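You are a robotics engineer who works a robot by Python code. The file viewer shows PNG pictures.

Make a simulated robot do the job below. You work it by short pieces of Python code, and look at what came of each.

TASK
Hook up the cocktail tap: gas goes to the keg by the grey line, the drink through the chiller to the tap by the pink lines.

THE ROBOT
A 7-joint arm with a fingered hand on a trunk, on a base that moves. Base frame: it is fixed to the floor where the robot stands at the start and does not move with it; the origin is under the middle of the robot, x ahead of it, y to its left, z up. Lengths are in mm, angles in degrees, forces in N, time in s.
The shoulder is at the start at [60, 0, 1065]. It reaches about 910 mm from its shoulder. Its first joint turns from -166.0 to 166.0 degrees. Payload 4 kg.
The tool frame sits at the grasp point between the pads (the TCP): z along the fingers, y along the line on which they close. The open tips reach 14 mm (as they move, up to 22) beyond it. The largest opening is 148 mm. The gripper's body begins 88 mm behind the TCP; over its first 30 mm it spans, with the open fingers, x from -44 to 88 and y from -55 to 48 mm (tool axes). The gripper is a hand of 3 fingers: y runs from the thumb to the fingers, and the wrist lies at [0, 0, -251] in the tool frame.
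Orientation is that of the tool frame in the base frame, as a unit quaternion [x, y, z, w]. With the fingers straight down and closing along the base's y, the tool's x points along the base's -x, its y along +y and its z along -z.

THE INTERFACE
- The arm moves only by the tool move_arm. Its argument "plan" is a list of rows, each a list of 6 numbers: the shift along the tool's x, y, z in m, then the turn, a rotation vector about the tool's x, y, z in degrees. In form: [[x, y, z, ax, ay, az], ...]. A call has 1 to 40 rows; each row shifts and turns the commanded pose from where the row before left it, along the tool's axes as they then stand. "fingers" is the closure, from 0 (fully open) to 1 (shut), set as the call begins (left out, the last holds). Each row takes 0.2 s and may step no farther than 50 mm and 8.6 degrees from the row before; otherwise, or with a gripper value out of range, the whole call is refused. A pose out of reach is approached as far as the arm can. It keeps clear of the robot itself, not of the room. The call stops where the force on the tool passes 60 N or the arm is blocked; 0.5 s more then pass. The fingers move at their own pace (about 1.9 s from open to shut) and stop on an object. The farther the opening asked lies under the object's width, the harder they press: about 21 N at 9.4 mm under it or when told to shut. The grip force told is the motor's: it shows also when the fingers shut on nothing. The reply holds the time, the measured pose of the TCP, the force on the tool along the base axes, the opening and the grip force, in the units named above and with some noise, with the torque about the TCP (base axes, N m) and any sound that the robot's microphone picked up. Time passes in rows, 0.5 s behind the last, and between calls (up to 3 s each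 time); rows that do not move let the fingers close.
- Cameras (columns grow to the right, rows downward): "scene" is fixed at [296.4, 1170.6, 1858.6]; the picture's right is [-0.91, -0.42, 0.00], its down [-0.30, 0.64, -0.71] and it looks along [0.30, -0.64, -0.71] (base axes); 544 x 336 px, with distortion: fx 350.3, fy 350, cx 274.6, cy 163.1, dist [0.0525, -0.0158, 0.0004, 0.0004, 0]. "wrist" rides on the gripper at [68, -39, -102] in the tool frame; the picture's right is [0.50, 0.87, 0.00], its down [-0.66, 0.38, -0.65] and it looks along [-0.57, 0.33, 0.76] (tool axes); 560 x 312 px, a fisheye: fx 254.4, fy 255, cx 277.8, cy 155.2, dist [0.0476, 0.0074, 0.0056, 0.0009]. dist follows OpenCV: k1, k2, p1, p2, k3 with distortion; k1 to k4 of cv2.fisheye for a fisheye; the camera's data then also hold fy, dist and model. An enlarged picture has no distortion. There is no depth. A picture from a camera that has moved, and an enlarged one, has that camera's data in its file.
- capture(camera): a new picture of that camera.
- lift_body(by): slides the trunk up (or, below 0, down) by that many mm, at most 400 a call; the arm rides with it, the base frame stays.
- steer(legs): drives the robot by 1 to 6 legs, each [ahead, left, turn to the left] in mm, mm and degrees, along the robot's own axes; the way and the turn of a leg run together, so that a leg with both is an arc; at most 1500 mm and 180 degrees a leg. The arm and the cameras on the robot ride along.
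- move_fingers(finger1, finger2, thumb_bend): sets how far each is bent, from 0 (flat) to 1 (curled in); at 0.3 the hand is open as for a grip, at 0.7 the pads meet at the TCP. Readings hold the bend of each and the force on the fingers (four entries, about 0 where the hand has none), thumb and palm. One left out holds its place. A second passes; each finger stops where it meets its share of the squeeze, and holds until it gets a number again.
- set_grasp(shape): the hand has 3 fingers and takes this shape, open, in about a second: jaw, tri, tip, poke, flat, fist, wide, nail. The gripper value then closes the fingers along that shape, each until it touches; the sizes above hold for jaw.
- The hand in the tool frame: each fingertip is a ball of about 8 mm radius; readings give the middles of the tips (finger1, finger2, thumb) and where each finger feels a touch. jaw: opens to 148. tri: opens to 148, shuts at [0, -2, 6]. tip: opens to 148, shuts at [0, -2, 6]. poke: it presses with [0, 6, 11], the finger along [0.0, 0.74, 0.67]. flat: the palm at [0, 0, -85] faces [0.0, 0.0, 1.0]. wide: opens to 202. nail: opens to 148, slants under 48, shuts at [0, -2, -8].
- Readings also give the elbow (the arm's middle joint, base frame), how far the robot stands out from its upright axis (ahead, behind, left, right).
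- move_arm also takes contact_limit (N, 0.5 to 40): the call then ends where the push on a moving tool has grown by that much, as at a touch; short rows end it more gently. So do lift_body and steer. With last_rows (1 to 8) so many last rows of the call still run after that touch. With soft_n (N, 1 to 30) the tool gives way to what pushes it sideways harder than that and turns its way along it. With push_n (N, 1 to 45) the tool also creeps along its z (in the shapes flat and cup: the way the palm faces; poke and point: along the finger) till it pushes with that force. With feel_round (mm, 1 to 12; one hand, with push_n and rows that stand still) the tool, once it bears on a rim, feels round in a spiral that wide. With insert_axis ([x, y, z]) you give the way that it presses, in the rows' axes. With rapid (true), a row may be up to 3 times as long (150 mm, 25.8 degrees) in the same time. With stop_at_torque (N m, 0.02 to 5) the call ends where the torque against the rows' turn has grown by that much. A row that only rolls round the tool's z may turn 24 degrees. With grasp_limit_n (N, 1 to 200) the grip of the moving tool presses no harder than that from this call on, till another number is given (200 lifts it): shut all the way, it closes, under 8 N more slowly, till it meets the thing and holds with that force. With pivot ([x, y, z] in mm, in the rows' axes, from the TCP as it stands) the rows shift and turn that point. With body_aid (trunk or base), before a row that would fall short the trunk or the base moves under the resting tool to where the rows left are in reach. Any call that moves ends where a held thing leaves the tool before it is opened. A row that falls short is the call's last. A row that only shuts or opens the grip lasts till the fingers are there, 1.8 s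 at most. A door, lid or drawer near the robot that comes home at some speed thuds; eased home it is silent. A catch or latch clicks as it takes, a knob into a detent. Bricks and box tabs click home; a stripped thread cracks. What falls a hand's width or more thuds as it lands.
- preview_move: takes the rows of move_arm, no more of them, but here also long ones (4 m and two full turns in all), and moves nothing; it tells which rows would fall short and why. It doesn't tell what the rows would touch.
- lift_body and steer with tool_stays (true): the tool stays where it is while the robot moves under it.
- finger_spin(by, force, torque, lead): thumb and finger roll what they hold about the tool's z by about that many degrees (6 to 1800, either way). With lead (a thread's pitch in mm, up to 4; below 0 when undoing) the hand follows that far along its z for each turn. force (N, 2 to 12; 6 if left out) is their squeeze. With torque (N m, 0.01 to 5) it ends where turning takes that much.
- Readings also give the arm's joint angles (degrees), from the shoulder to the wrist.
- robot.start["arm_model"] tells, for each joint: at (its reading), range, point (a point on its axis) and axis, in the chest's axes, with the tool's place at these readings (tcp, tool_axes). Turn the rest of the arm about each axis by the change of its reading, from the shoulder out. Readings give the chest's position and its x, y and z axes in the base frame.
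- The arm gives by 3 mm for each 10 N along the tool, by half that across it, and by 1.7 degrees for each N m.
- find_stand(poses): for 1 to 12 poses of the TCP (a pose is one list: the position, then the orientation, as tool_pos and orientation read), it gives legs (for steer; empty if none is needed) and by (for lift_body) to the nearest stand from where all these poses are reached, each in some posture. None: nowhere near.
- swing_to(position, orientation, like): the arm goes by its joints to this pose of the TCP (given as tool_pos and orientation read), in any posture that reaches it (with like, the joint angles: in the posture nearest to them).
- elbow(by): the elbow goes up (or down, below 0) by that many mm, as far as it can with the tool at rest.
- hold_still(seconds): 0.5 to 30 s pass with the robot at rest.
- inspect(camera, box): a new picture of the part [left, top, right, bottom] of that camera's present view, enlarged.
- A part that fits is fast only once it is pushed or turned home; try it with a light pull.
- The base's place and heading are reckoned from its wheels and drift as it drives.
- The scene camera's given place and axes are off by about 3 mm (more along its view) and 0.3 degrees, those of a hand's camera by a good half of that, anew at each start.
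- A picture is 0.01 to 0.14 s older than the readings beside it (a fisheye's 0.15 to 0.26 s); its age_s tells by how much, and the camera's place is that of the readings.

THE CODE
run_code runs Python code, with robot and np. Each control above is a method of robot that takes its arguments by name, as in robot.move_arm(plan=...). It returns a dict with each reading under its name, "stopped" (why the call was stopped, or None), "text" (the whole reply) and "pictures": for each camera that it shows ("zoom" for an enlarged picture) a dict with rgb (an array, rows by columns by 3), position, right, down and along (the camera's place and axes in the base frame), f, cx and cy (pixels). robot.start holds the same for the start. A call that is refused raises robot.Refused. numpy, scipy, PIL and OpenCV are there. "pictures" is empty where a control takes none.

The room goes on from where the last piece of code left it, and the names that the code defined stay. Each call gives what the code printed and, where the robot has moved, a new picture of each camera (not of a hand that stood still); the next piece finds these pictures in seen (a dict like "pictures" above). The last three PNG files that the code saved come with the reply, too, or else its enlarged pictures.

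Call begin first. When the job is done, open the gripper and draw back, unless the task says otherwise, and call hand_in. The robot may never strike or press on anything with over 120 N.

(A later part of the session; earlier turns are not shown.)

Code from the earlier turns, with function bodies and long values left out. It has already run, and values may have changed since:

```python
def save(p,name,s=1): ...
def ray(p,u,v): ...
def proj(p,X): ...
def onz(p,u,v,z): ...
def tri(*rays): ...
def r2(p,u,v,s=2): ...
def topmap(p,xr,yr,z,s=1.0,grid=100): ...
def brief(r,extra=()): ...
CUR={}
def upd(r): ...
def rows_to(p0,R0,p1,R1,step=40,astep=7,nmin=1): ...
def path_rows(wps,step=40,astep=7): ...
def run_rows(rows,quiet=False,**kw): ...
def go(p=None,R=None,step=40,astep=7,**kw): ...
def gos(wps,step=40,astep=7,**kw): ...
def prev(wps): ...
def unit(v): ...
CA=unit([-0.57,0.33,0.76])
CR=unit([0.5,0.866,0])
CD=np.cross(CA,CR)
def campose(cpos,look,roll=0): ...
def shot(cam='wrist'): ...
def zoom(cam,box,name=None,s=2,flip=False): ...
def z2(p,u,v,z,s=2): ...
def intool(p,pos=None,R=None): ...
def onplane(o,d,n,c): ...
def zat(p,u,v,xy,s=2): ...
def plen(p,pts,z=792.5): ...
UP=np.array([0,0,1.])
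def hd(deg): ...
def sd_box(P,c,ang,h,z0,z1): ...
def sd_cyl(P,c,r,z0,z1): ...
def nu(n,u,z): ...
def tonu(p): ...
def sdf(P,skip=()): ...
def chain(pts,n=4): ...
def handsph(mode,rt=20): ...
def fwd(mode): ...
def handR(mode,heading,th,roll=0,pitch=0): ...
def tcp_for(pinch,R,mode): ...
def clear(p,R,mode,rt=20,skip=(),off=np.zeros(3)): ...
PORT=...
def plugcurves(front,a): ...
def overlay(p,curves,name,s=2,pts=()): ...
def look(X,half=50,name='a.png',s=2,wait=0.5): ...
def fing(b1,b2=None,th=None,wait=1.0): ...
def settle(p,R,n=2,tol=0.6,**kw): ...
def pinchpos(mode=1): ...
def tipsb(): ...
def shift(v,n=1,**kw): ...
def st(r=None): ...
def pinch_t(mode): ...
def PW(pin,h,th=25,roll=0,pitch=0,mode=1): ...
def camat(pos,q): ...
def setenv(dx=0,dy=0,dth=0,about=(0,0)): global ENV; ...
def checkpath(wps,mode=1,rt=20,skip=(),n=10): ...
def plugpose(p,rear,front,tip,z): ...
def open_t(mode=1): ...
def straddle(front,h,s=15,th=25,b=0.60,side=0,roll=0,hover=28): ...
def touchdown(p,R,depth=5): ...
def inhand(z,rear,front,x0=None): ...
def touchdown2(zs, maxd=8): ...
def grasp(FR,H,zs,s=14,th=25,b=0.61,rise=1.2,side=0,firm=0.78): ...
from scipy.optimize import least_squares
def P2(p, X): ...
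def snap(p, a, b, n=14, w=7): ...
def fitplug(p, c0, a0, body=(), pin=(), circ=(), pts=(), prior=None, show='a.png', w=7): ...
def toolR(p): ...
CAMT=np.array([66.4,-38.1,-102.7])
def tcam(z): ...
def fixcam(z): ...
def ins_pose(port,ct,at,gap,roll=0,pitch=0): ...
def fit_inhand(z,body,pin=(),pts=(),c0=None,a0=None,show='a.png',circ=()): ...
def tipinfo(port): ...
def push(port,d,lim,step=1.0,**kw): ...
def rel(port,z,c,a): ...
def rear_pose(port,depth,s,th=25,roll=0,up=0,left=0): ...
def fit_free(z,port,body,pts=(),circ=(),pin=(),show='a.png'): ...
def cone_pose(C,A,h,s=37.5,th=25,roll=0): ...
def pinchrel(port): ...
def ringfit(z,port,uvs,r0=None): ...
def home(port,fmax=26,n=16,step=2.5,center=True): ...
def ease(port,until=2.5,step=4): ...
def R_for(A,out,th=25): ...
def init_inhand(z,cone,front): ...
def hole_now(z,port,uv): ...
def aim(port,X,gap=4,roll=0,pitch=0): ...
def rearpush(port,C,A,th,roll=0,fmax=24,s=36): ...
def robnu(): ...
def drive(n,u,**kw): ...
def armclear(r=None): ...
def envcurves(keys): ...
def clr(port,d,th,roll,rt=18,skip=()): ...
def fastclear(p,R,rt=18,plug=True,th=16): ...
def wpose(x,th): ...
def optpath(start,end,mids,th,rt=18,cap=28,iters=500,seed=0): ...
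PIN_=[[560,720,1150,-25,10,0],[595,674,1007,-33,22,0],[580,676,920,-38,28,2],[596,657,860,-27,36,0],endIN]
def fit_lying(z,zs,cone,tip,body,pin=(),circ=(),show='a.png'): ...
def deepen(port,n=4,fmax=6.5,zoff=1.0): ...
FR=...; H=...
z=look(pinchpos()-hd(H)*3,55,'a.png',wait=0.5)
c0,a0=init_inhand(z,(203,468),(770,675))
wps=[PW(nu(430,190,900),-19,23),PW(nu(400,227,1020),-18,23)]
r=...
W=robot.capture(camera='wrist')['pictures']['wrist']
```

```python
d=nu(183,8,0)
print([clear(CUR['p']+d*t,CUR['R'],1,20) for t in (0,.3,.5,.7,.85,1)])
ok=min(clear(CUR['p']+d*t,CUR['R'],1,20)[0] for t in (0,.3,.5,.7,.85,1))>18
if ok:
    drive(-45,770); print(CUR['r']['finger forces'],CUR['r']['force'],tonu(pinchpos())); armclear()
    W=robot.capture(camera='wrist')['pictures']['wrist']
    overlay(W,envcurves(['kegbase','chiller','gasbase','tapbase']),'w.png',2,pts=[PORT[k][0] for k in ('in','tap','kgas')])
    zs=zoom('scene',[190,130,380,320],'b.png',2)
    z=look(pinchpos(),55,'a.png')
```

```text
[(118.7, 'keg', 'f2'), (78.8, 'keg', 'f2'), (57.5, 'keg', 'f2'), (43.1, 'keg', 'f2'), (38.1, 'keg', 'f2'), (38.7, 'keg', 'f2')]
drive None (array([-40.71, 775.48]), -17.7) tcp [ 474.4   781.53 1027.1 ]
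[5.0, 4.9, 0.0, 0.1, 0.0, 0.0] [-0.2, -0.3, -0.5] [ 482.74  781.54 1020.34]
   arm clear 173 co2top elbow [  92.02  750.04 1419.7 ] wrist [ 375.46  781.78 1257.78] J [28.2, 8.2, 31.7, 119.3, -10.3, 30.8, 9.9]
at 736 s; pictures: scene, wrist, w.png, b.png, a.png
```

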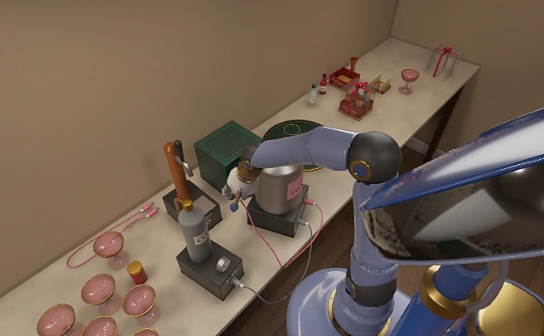

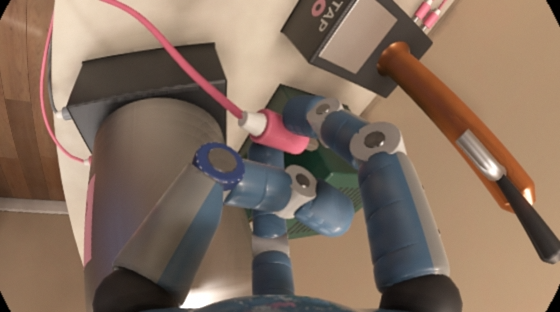

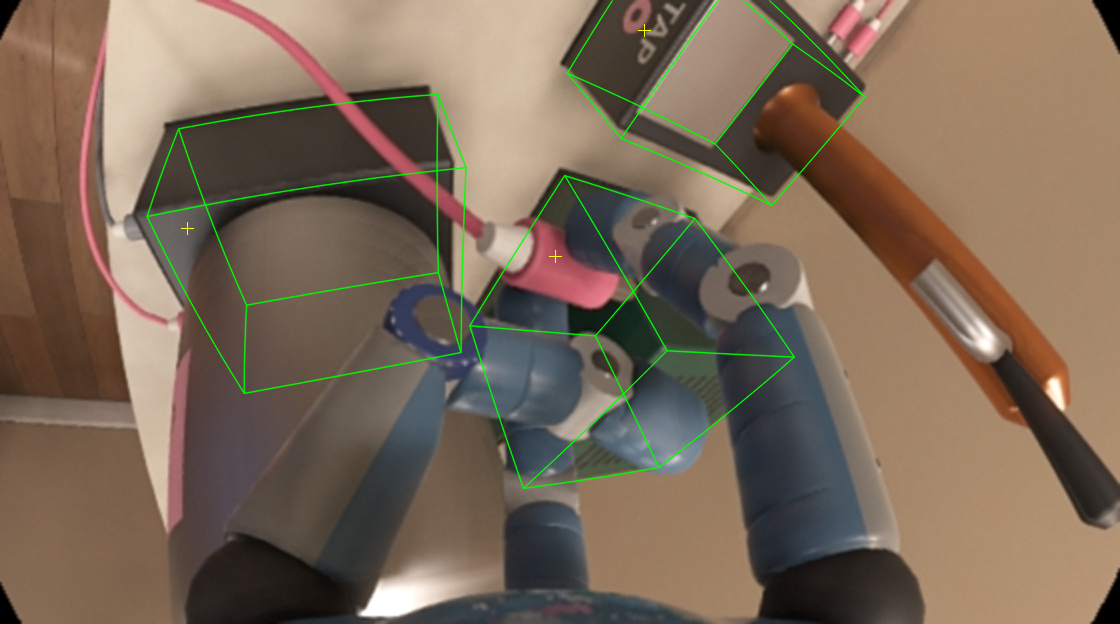

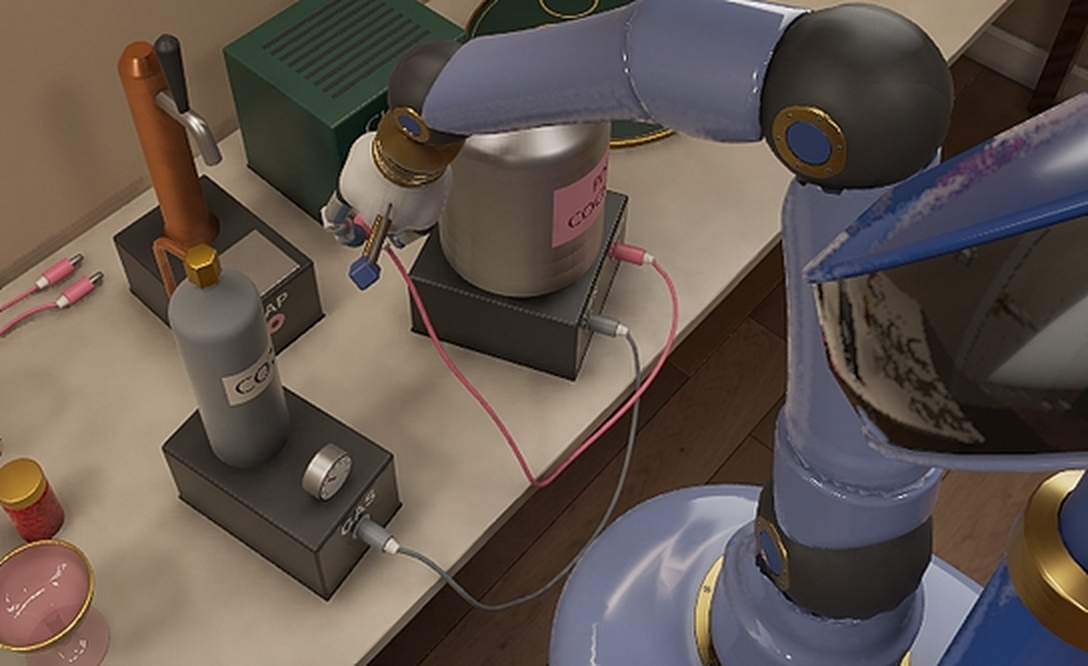

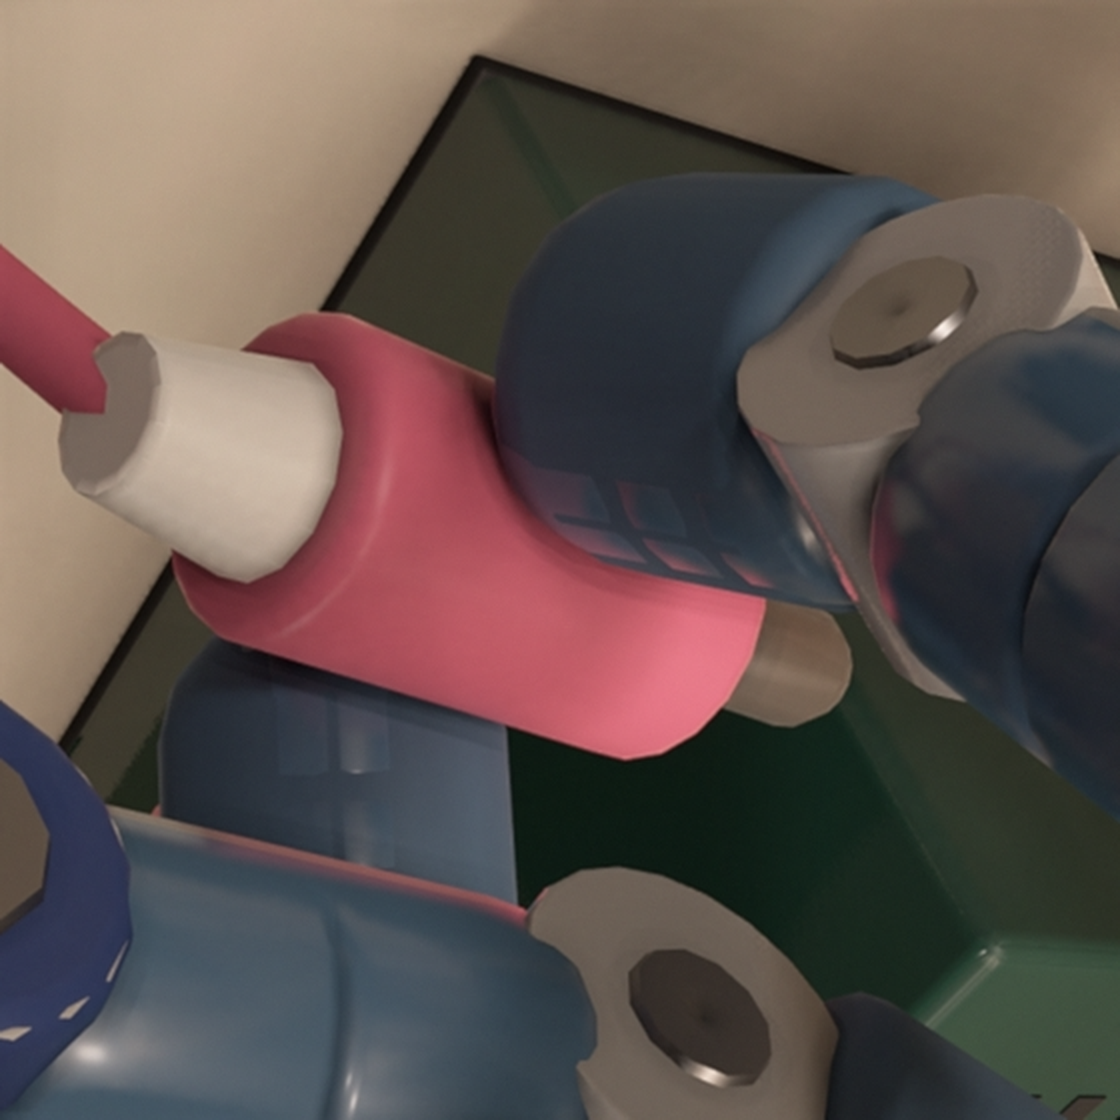

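```python
for obs,mod in [((166,124),(179,129)),((430,86),(438,95)),((561,169),(565,176)),((561,65),(568,73))]:
    a_,b_=z2(W,*obs,780),z2(W,*mod,780); print(tonu(a_),tonu(a_-b_),a_-b_)
Pt,ht=PORT['tap']; print('tap',onplane(*r2(W,637,16),hd(ht),Pt@hd(ht))-Pt)
ct,at=fit_inhand(z,body=[((240,645),(605,755)),((370,327),(480,372))],pts=[(-40,(110,415))],circ=[(0,9,[(764,615),(745,675),(695,735)])])
```

```text
[341.71 653.25 780.  ] [-9.14  2.02  0.  ] [-8.09  4.72  0.  ]
[506.59 725.36 780.  ] [-8.12  4.56  0.  ] [-6.34  6.82  0.  ]
[640.03 693.55 780.  ] [-7.67  5.15  0.  ] [-5.73  7.25  0.  ]
[588.02 774.07 780.  ] [-8.64  3.32  0.  ] [-7.21  5.8   0.  ]
tap [  1.18   3.87 -14.8 ]
fit rms 0.18 front [-5.85 17.26 15.96] axis [-15.26  91.49  37.37]
yaw -8.8 theta 22.2 axis - tips [ 0.02 -0.21  0.53] s 15.6 tips yaw -1.6
at 736 s; pictures: a.png
```

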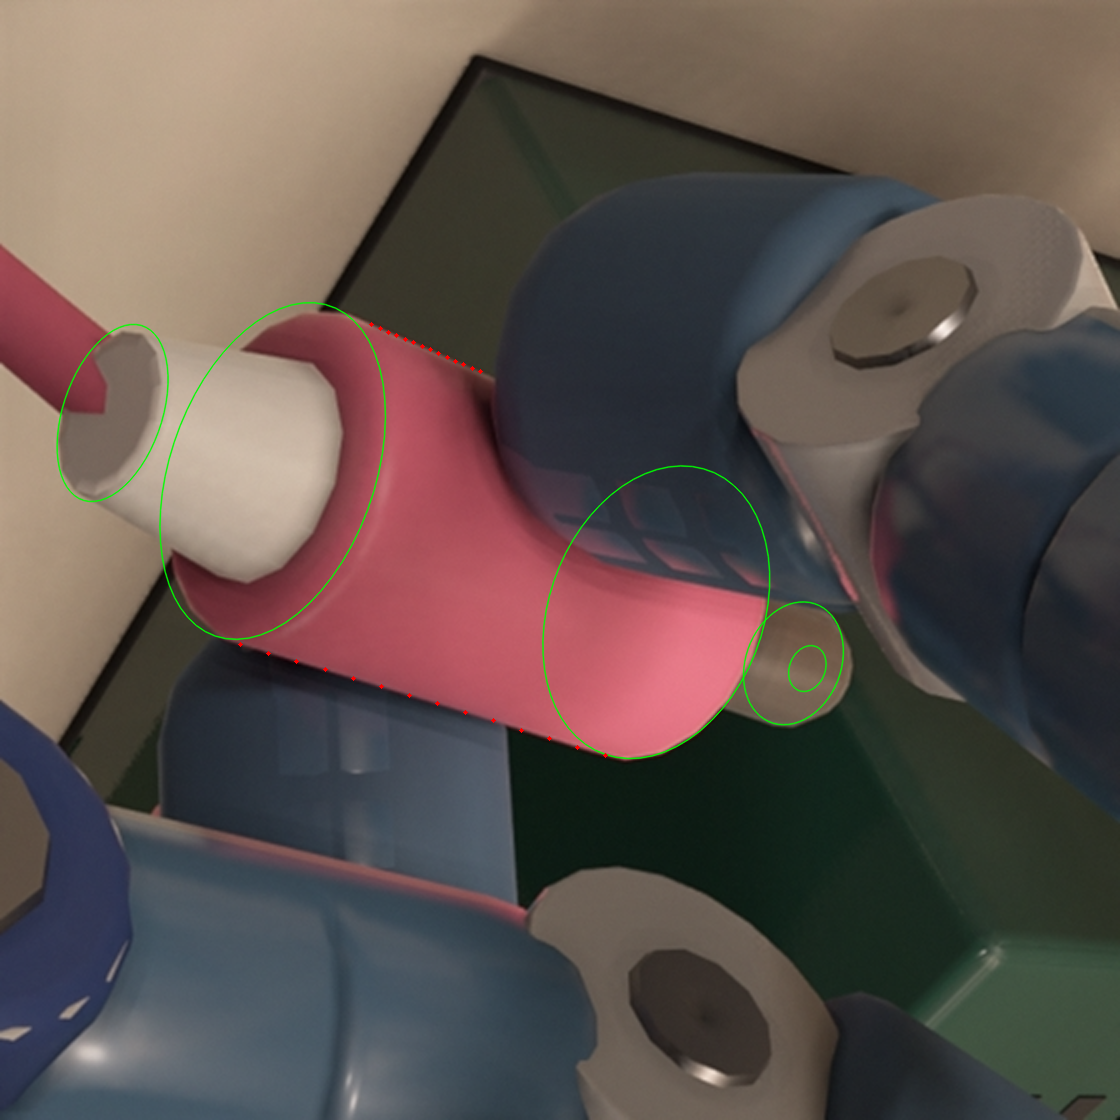

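```python
setenv(5.5-6.3,1+5.3)
PORT0=dict(PORT)
for k in ('in','out','tap'): PORT[k]=(PORT0[k][0]+[-6.3,5.3,0],PORT0[k][1])
def mis(at,dth=0,dyaw=0):
    th=np.arctan2(at[2],at[1])+np.radians(dth); y=np.arcsin(at[0])+np.radians(dyaw)
    return np.array([np.sin(y),np.cos(y)*np.cos(th),np.cos(y)*np.sin(th)])
def ins2(port,gap,roll,dth=0,dyaw=0,X=None):
    a2=mis(at,dth,dyaw); p,R=ins_pose(port,ct,a2,gap,roll); P,h=PORT[port]
    if X is not None: P=X
    return P-hd(h)*gap-R.apply(ct+at*15),R
for dth,dy in [(0,0),(-4,0),(-4,4),(-7,4),(-7,0),(-10,4)]:
    print(dth,dy)
    for roll in (32,38,44,50): print('    ',roll,[clear(*ins2('in',g,roll,dth,dy),1,18) for g in (8,3,-7)])
```

```text
0 0
     32 [(-1.8, 'kegbase', 'th'), (1.7, 'kegbase', 'th'), (5.0, 'chiller', 'f2')]
     38 [(-2.2, 'kegbase', 'th'), (2.0, 'kegbase', 'th'), (5.0, 'chiller', 'f2')]
     44 [(-1.6, 'kegbase', 'th'), (1.8, 'kegbase', 'th'), (5.0, 'chiller', 'f2')]
     50 [(-3.1, 'kegbase', 'th'), (1.3, 'kegbase', 'th'), (5.0, 'chiller', 'f2')]
-4 0
     32 [(4.3, 'kegbase', 'th'), (8.9, 'kegbase', 'th'), (2.3, 'chiller', 'f2')]
     38 [(4.8, 'kegbase', 'th'), (8.8, 'kegbase', 'th'), (2.3, 'chiller', 'f2')]
     44 [(4.8, 'kegbase', 'th'), (9.2, 'kegbase', 'th'), (2.3, 'chiller', 'f2')]
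     50 [(4.6, 'kegbase', 'th'), (7.3, 'tapbase', 'palm'), (2.3, 'tapbase', 'palm')]
-4 4
     32 [(4.7, 'kegbase', 'th'), (8.5, 'kegbase', 'th'), (4.9, 'chiller', 'f2')]
     38 [(4.4, 'kegbase', 'th'), (8.8, 'kegbase', 'th'), (4.9, 'chiller', 'f2')]
     44 [(4.6, 'kegbase', 'th'), (8.6, 'kegbase', 'th'), (4.9, 'chiller', 'f2')]
     50 [(4.1, 'kegbase', 'th'), (5.1, 'tapbase', 'palm'), (0.4, 'tapbase', 'palm')]
-7 4
     32 [(9.3, 'kegbase', 'th'), (11.8, 'chiller', 'f2'), (1.8, 'chiller', 'f2')]
     38 [(9.8, 'kegbase', 'th'), (11.8, 'chiller', 'f2'), (1.8, 'chiller', 'f2')]
     44 [(10.0, 'kegbase', 'th'), (11.3, 'tapbase', 'palm'), (1.8, 'chiller', 'f2')]
     50 [(3.0, 'tapbase', 'palm'), (1.8, 'tapbase', 'palm'), (0.5, 'tapbase', 'palm')]
-7 0
     32 [(8.7, 'kegbase', 'th'), (9.2, 'chiller', 'f2'), (-0.8, 'chiller', 'f2')]
     38 [(9.7, 'kegbase', 'th'), (9.2, 'chiller', 'f2'), (-0.8, 'chiller', 'f2')]
     44 [(10.0, 'kegbase', 'th'), (9.2, 'chiller', 'f2'), (-0.8, 'chiller', 'f2')]
     50 [(5.2, 'tapbase', 'palm'), (3.5, 'tapbase', 'palm'), (-0.8, 'chiller', 'f2')]
-10 4
     32 [(13.7, 'chiller', 'f2'), (8.7, 'chiller', 'f2'), (-1.3, 'chiller', 'f2')]
     38 [(13.7, 'chiller', 'f2'), (8.7, 'chiller', 'f2'), (-1.3, 'chiller', 'f2')]
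     44 [(10.9, 'tapbase', 'palm'), (8.7, 'chiller', 'f2'), (-1.3, 'chiller', 'f2')]
     50 [(0.3, 'tapbase', 'palm'), (0.3, 'tapbase', 'palm'), (-1.3, 'chiller', 'f2')]
at 736 s; pictures: none, as the robot has not moved
```

```python
sh=np.array([-7.6,3.1,0,0,0,0])
mids=[np.array([540,735,1020,-28,12,0.])]+[np.array(x,float)+sh for x in PIN_[1:4]]
wps=[wpose(x,18) for x in mids]+[ins2('in',7,40,-4.5,3)]
checkpath(wps,rt=18)
def plugclear(p,R):
    P=np.array([p+R.apply(ct+at*s) for s in (11,-5,-25,-40)]); rad=np.array([4,10,10,5])
    return min((round(float((d-rad).min()),1),k) for k,d in sdf(P).items())
print([plugclear(*w) for w in wps])
prev(wps)
```

```text
clearance [(31.7, 'keg', 'f2'), (32.3, 'keg', 'f2'), (25.5, 'keg', 'palm'), (17.6, 'kegbase', 'th'), (6.2, 'kegbase', 'th')]
[(54.1, 'keg'), (42.5, 'keg'), (34.2, 'keg'), (23.7, 'kegbase'), (7.8, 'chiller')]
every row is in reach
fingertips at the last pose, as now bent (base frame): [[772.0, 443.0, 822.0], [766.0, 420.0, 839.0], [789.0, 467.0, 868.0]]
at 736 s; pictures: scene, wrist
```

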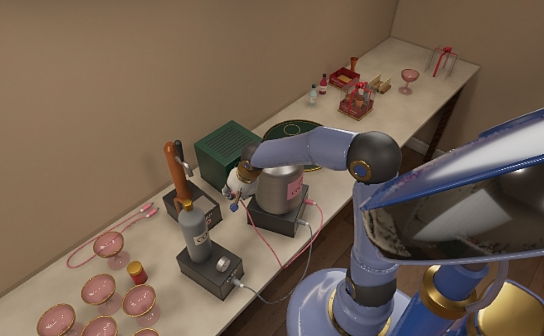

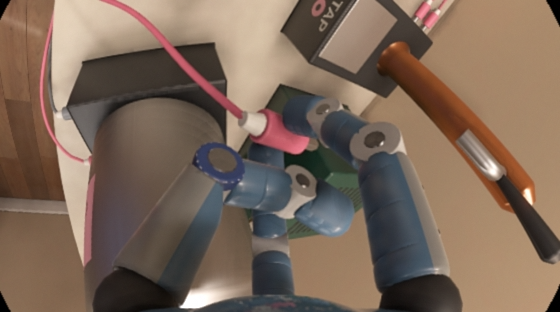

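```python
gos(wps[:2],step=25,astep=5); c_=armclear()
if c_>20 and not CUR['r']['stopped']:
    go(*wps[2],step=20,astep=5); c_=armclear()
print(CUR['r']['finger forces'])
z=look((PORT['in'][0]+pinchpos())/2,75,'a.png')
overlay(z,envcurves(['chiller']),'b.png',2,pts=[PORT['in'][0]])
zs=zoom('scene',[190,130,380,320],'c.png',2)
```

```text
t 737.9 pos [758.2, 472.0, 1012.6] q [0.838, 0.49, -0.091, 0.222] F [-0.5, 0.2, 0.3] T [-0.03, 0.02, 0.0] open 37.7 gf 5.0 stop None joint angles:[9.3, 33.2, 15.7, 85.7, -41.7, 57.8, 36.3]
   arm clear 89 handle elbow [ 224.68  749.36 1353.1 ] wrist [ 526.68  786.43 1234.7 ] J [9.3, 33.2, 15.7, 85.7, -41.7, 57.8, 36.3]
t 739.4 pos [750.9, 477.7, 927.5] q [0.844, 0.448, -0.143, 0.259] F [0.3, -0.8, -0.3] T [-0.04, 0.02, 0.01] open 37.7 gf 4.6 stop None joint angles:[1.9, 41.3, 10.0, 90.3, -52.4, 54.5, 55.6]
   arm clear 54 co2 elbow [ 263.47  774.1  1318.5 ] wrist [ 527.8   820.12 1134.58] J [1.9, 41.3, 10.0, 90.3, -52.4, 54.5, 55.6]
[4.9, 5.1, 0.1, 0.0, 0.0, 0.1]
at 740 s; pictures: scene, wrist, a.png, b.png, c.png
```

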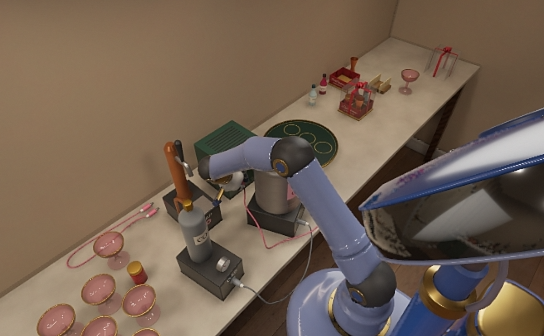

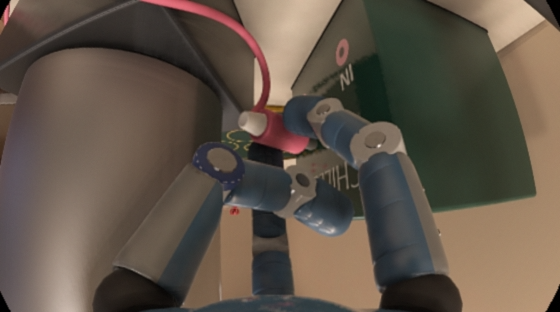

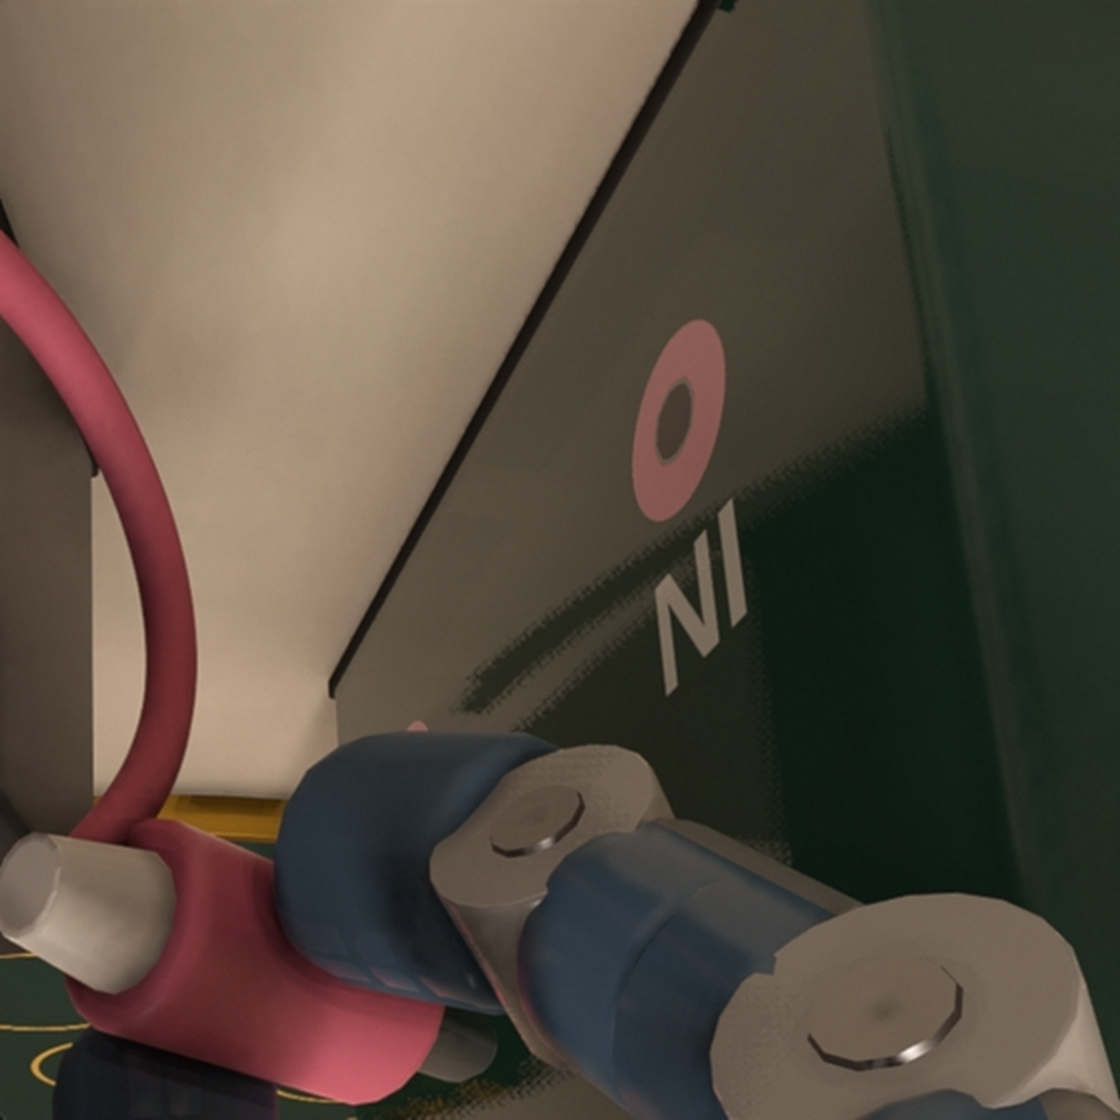

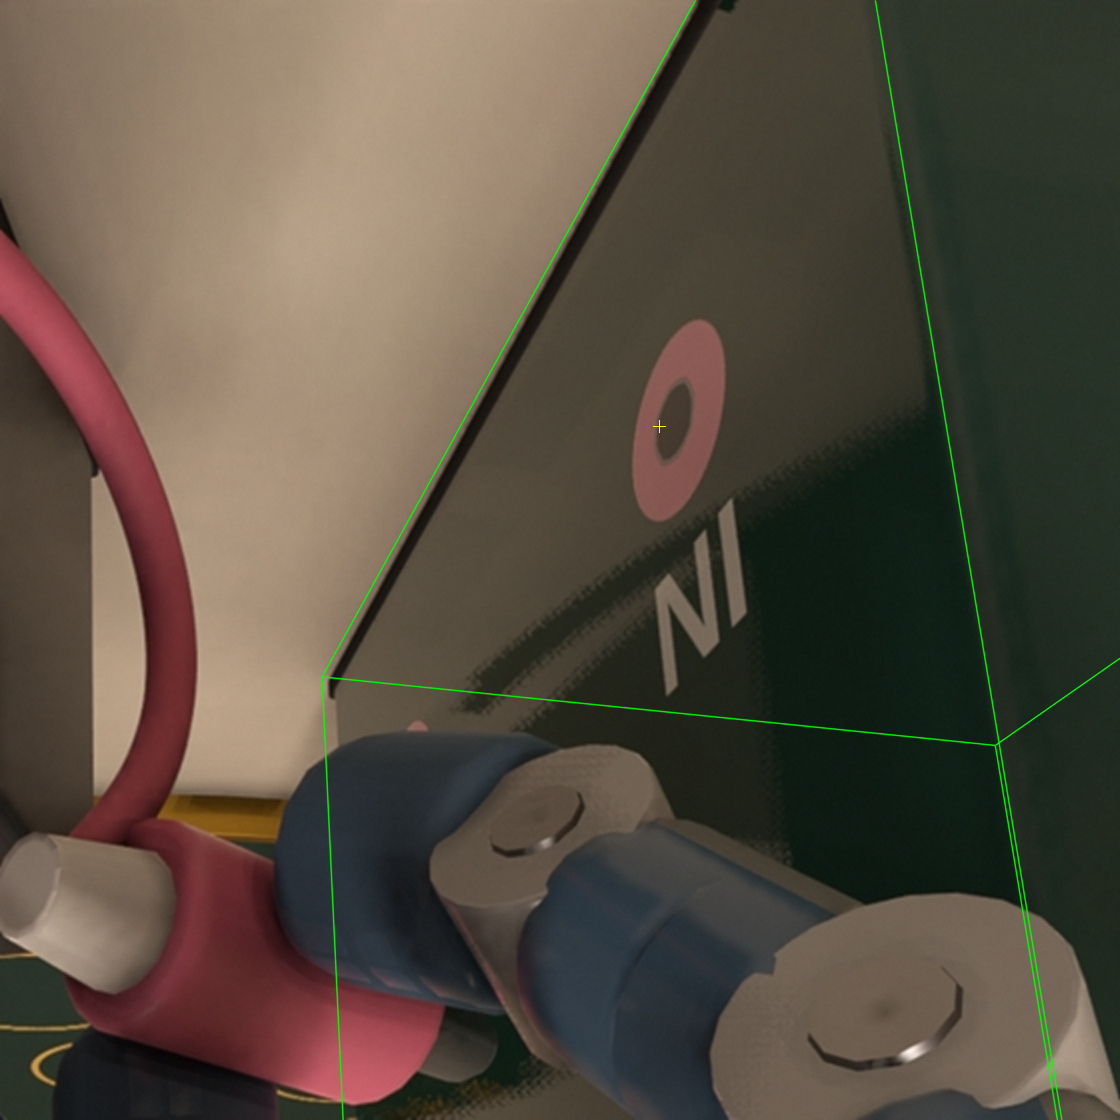

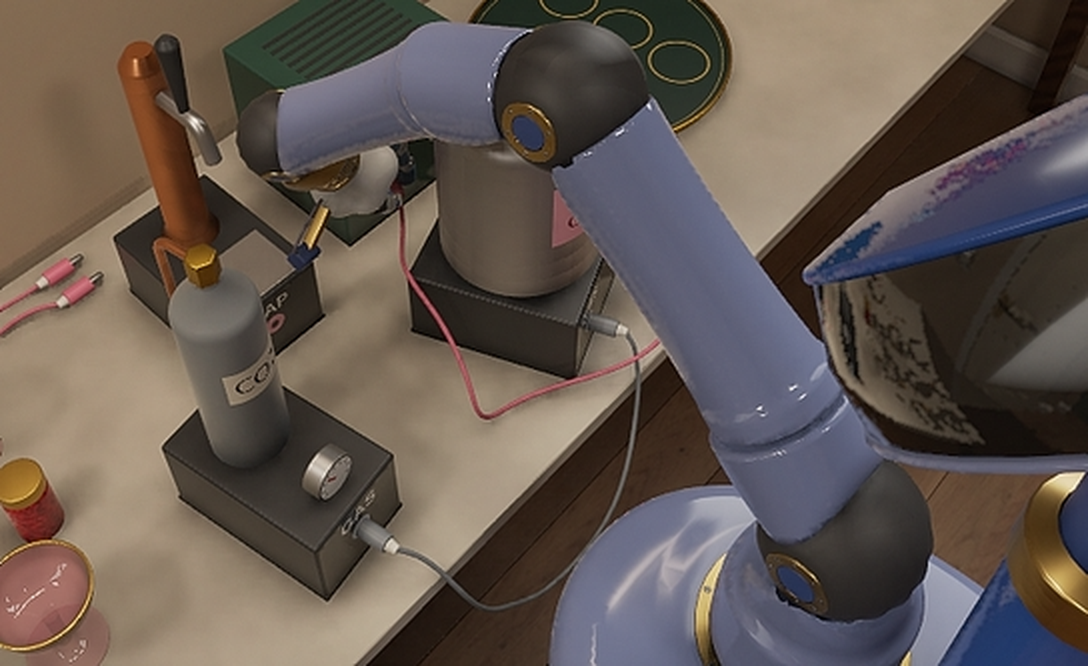

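```python
zA=z; X=z2(fixcam(z),674,421,830.5); P,h=PORT['in']; B=np.c_[hd(h),np.cross(UP,hd(h)),UP]; print((X-P)@B)
PORT['in']=(X,h); setenv(5.5-6.3+(X-P)[0]*.6,1+5.3+(X-P)[1]*.6)
w3=(wps[3][0]+(X-P)*.7,wps[3][1]); checkpath([w3],rt=18)
go(*w3,step=8,astep=3,contact_limit=6); armclear(); print(CUR['r']['finger forces'])
z=look((PORT['in'][0]+pinchpos())/2-hd(h)*8,72,'a.png')
```

```text
[ 1.35 -0.35  0.3 ]
clearance [(17.8, 'kegbase', 'th')]
t 743.0 pos [757.9, 457.5, 865.4] q [0.776, 0.532, -0.182, 0.287] F [-0.5, 0.7, -1.0] T [-0.01, 0.0, 0.0] open 37.7 gf 4.5 stop None joint angles:[-1.1, 49.4, 5.2, 90.6, -63.1, 48.5, 55.2]
   arm clear 40 co2 elbow [ 291.83  781.94 1281.8 ] wrist [ 527.29  818.15 1058.46] J [-1.1, 49.4, 5.2, 90.6, -63.1, 48.5, 55.2]
[4.9, 4.9, 0.0, 0.1, 0.0, 0.1]
at 744 s; pictures: scene, wrist, a.png
```

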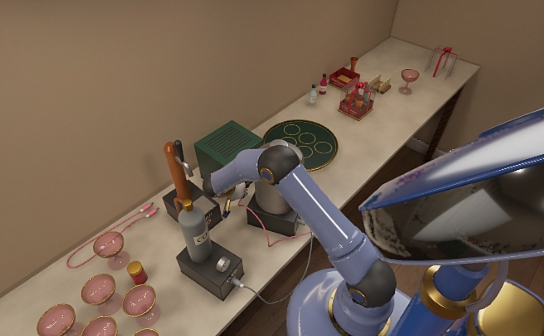

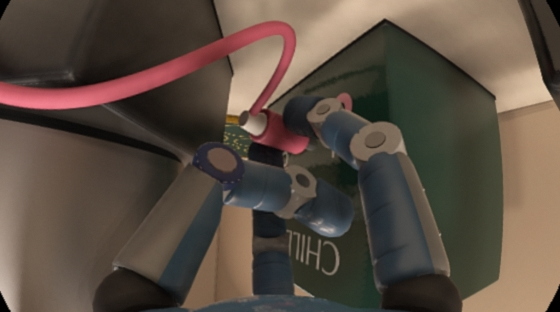

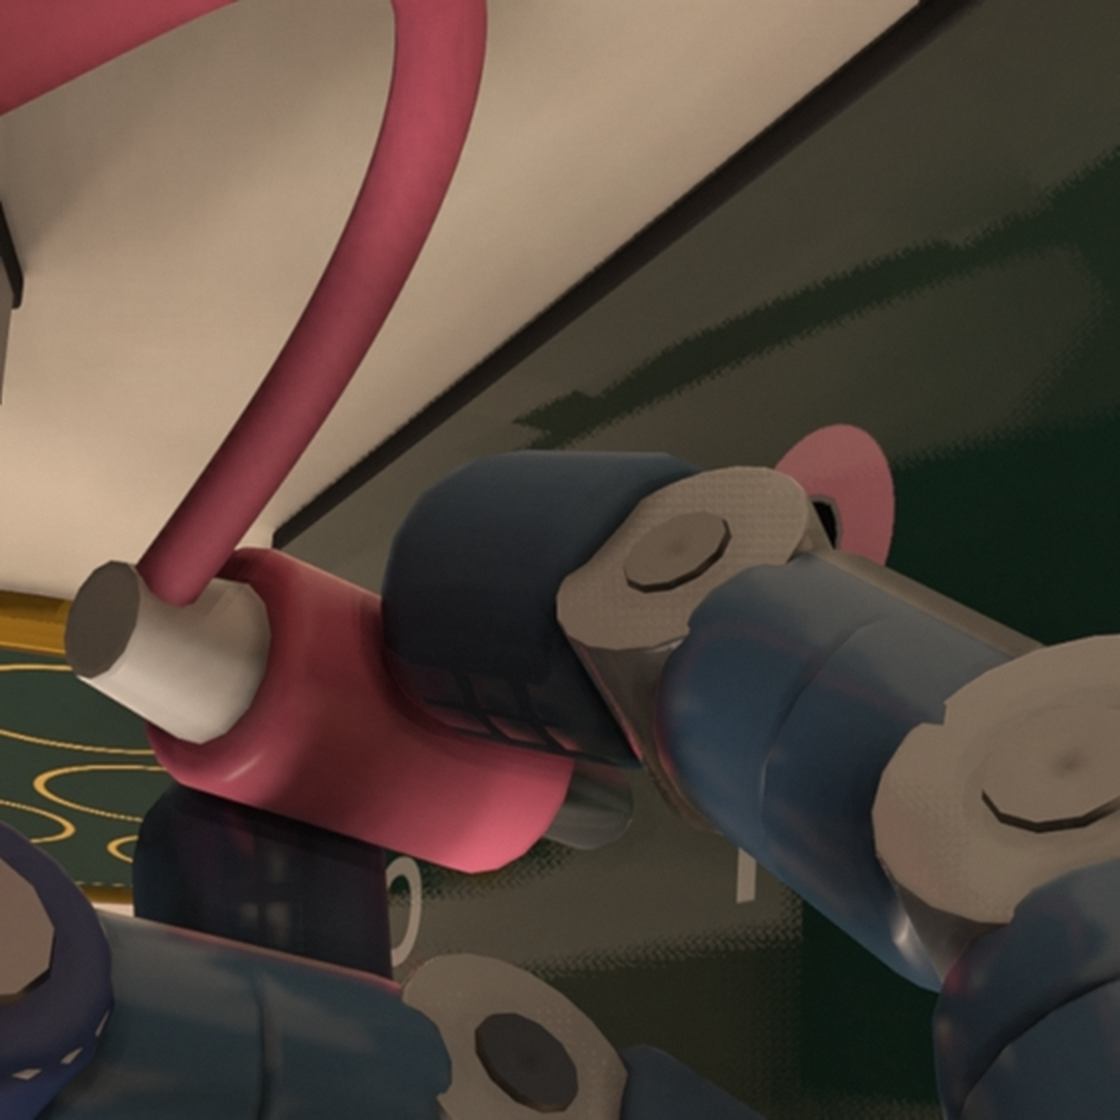

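```python
X=ringfit(z,'in',[(782,463),(810,435),(845,424),(875,440),(893,490),(888,555)],r0=12.1)
ct,at=fit_inhand(z,body=[((200,793),(455,868)),((290,555),(370,592))],pts=[(-40,(103,620))],circ=[(0,9,[(570,770),(556,812),(520,858)])])
for dth in (-3,-5): print([clear(*ins2('in',g,40,dth,3,X),1,18) for g in (6,3,-7)])
```

```text
ring centre [1.53 0.29] r 12.0 rms 0.13867435209269563
fit rms 0.26 front [-5.93 17.   16.3 ] axis [-17.03  90.56  38.84]
yaw -9.8 theta 23.2 axis - tips [ 0.21 -0.25  0.67] s 15.5 tips yaw -1.5
[(4.5, 'kegbase', 'th'), (7.1, 'kegbase', 'th'), (4.3, 'chiller', 'f2')]
[(7.9, 'kegbase', 'th'), (10.5, 'kegbase', 'th'), (2.9, 'chiller', 'f2')]
at 744 s; pictures: a.png
```

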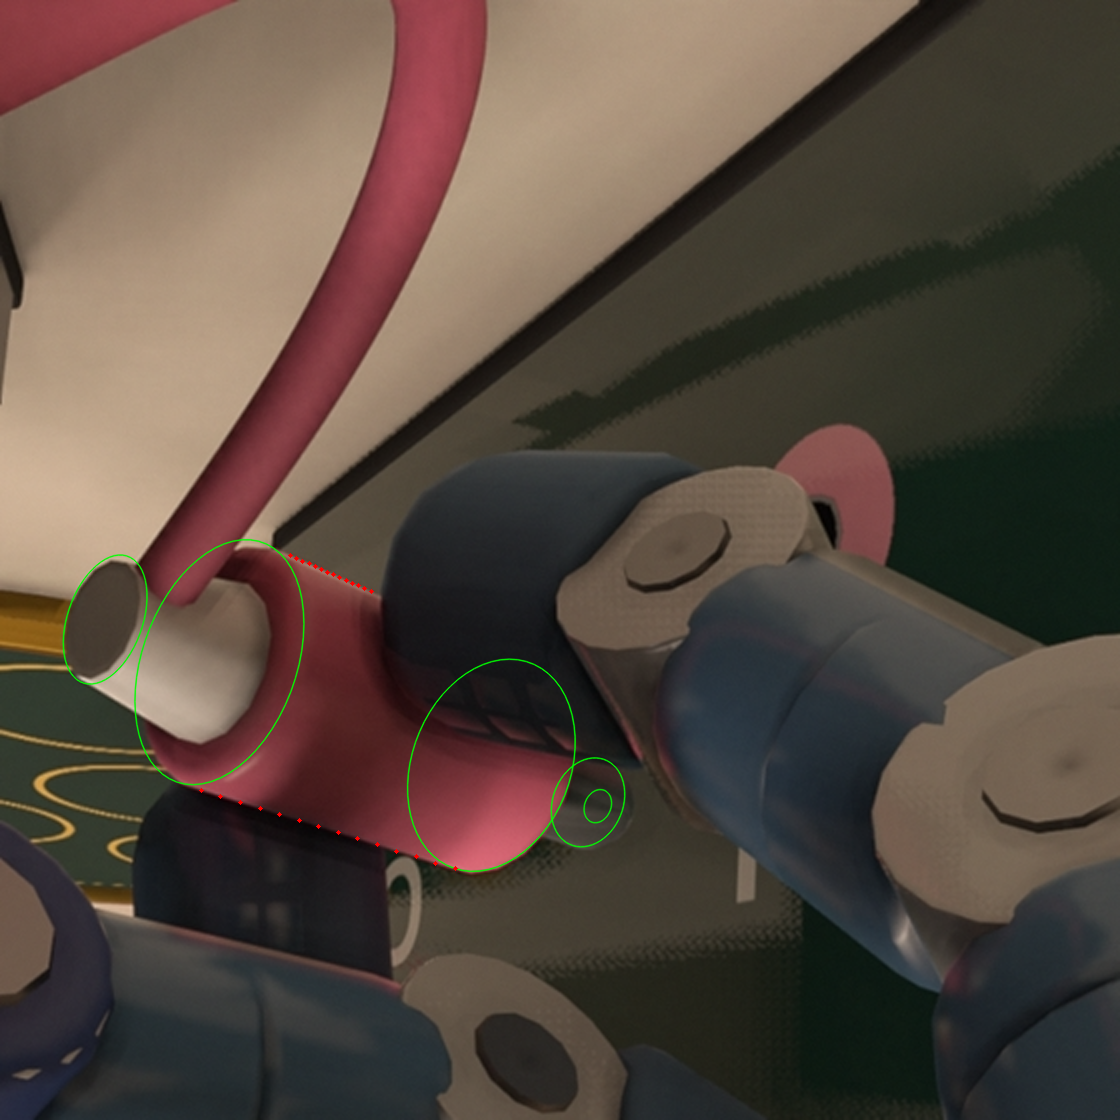

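```python
PORT['in']=(PORT['in'][0]*.3+X*.7,PORT['in'][1])
p,R=ins2('in',6,40,-4.5,2)
checkpath([(p,R)],rt=18)
go(p,R,step=5,astep=3,contact_limit=4); settle(p,R,n=1); armclear(); tipinfo('in')
z=look(PORT['in'][0]-hd(h)*25,55,'a.png')
```

```text
clearance [(6.8, 'kegbase', 'th')]
t 745.5 pos [769.8, 438.6, 835.8] q [0.67, 0.645, -0.204, 0.307] F [-0.3, -0.5, 0.9] T [0.01, 0.0, -0.01] open 37.6 gf 4.9 stop None joint angles:[-2.5, 52.7, 1.5, 92.9, -75.2, 41.3, 50.4]
   arm clear 48 co2 elbow [ 304.23  790.12 1264.8 ] wrist [ 513.62  806.26 1017.33] J [-2.9, 52.5, 1.1, 93.4, -75.6, 41.5, 51.0]
   tip (in,left,up) [-8.39 -1.47 -0.48] force [ 0.63 -0.33 -0.4 ] ff [5.0, 4.8] tips [[11.4, 5.8, 7.5], [-18.2, 1.5, 11.1]]
at 747 s; pictures: scene, wrist, a.png
```

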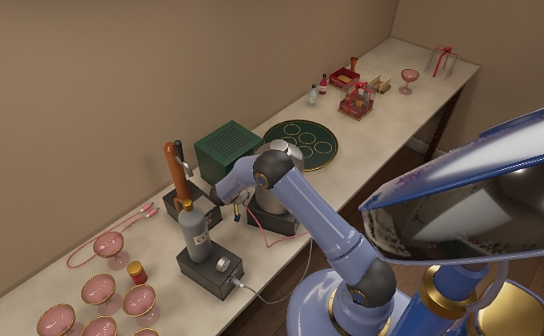

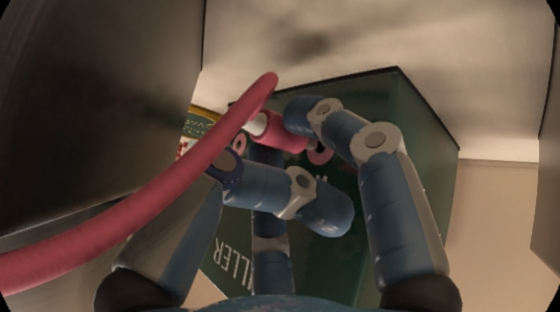

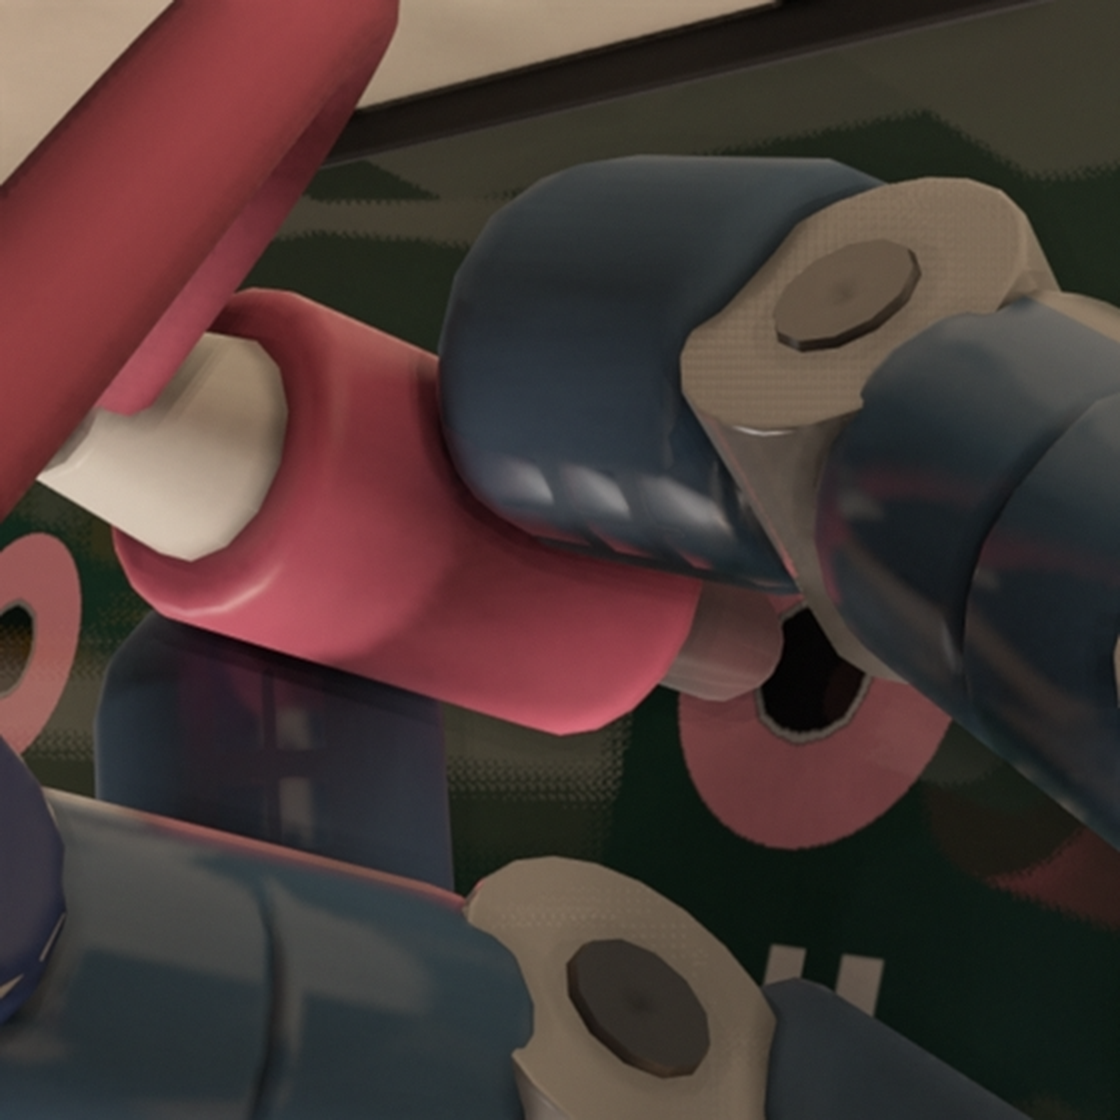

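```python
X=ringfit(z,'in',[(679,710),(690,775),(735,830),(790,849),(850,835),(910,785),(948,720)],r0=12.1)
X2=hole_now(z,'in',(816,672))
ct,at=fit_inhand(z,body=[((175,621),(540,728)),((315,303),(430,351))],circ=[(0,9,[(699,590),(682,650),(635,705)]),(-30,9,[(120,555),(150,603),(250,290)])],pts=[(15,(745,640))])
tipinfo('in')
```

```text
ring centre [-0.2   0.08] r 12.0 rms 0.0878212415072102
hole seen off by (in,left,up) [-0.    1.34  0.43]
fit rms 0.69 front [-6.39 17.53 17.13] axis [-18.33  89.23  41.25]
yaw -10.6 theta 24.8 axis - tips [-0.03 -0.54  1.17] s 16.2 tips yaw -4.6
   tip (in,left,up) [-5.81 -1.25 -0.05] force [ 0.1   0.07 -0.25] ff [5.0, 4.7] tips [[11.4, 5.8, 7.5], [-18.2, 1.5, 11.1]]
at 747 s; pictures: a.png
```

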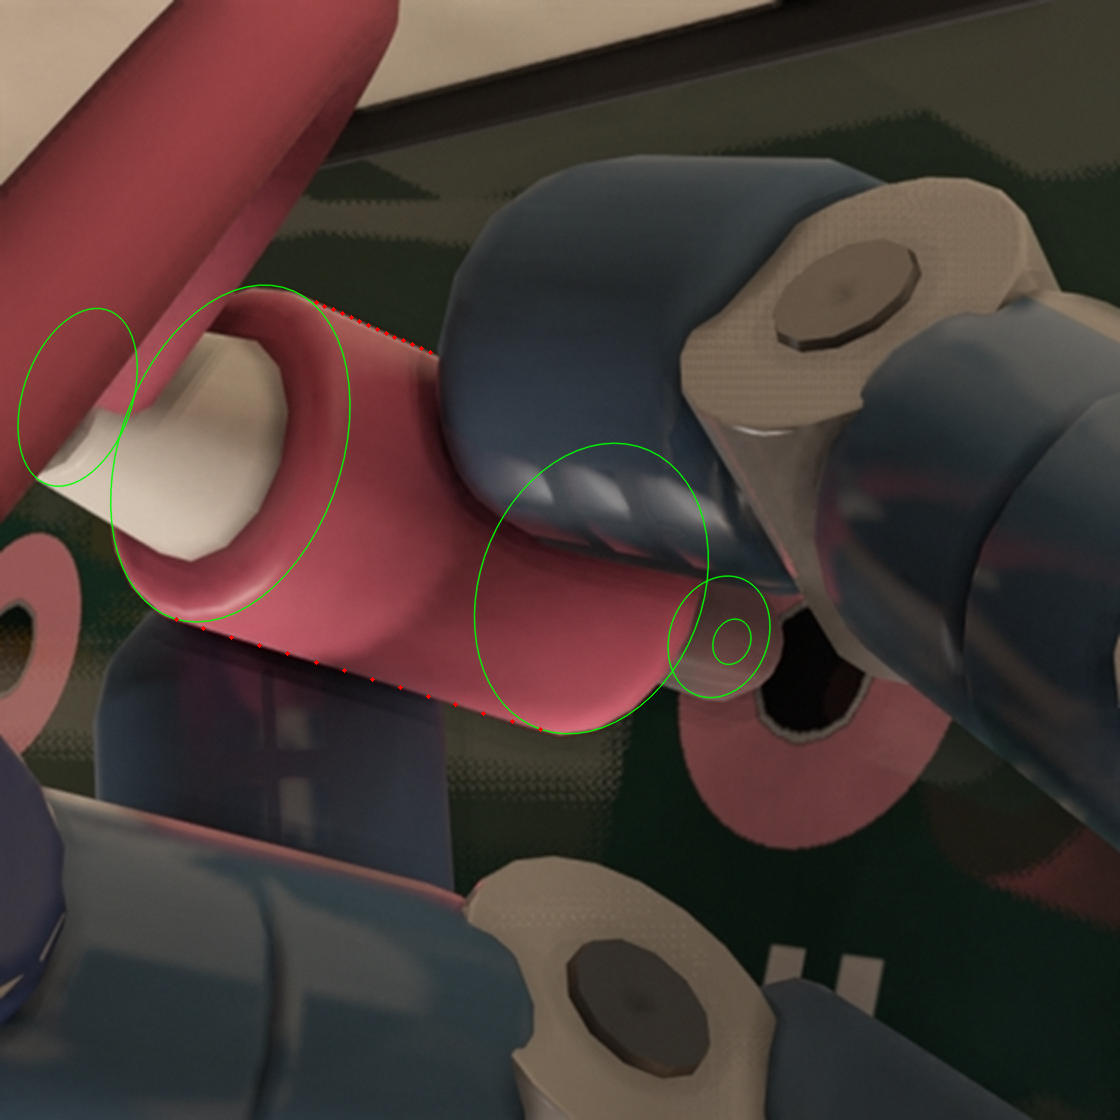

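```python
def ring_now(z,port,uvs,r0=12.1):
    P,h=PORT[port]; t=dict(z); t['position']=z['tp']+z['tR'].apply(CAMT); B=np.c_[hd(h),np.cross(UP,hd(h)),UP]
    for k,v in (('right',CR),('down',CD),('along',CA)): t[k]=z['tR'].apply(v)
    Q=np.array([(onplane(*r2(t,*uv),hd(h),P@hd(h))-P)@B for uv in uvs])[:,1:]
    s=least_squares(lambda x:np.linalg.norm(Q-x,axis=1)-r0,[0,0.]); s2=least_squares(lambda x:np.linalg.norm(Q-x[:2],axis=1)-x[2],[0,0,12.]); print('ring now',s.x,'free',s2.x); return P+B@[0,*s.x]
X3=ring_now(z,'in',[(679,710),(690,775),(735,830),(790,849),(850,835),(910,785),(948,720)])
p,R=ins2('in',2.5,40,-4.5,2,X3); print(clear(p,R,1,18))
go(p,R,step=3,astep=2,quiet=True,contact_limit=4); upd(robot.hold_still(seconds=0.5)); tipinfo('in')
push('in',10,3.5)
z=look(PORT['in'][0]-hd(h)*20,55,'a.png')
```

```text
ring now [1.24 0.05] free [ 1.24  0.4  11.83]
(7.5, 'kegbase', 'th')
   tip (in,left,up) [-2.98  1.33 -0.37] force [-0.21  0.17  0.11] ff [5.0, 4.9] tips [[11.4, 5.8, 7.5], [-18.2, 1.5, 11.1]]
push None [-2.9, 0.9, 0.1]
   tip (in,left,up) [6.12 3.35 0.57] force [-3.33  0.28  0.44] ff [5.1, 5.1] tips [[11.3, 4.6, 7.8], [-17.1, 0.0, 9.8]]
at 752 s; pictures: scene, wrist, a.png
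```

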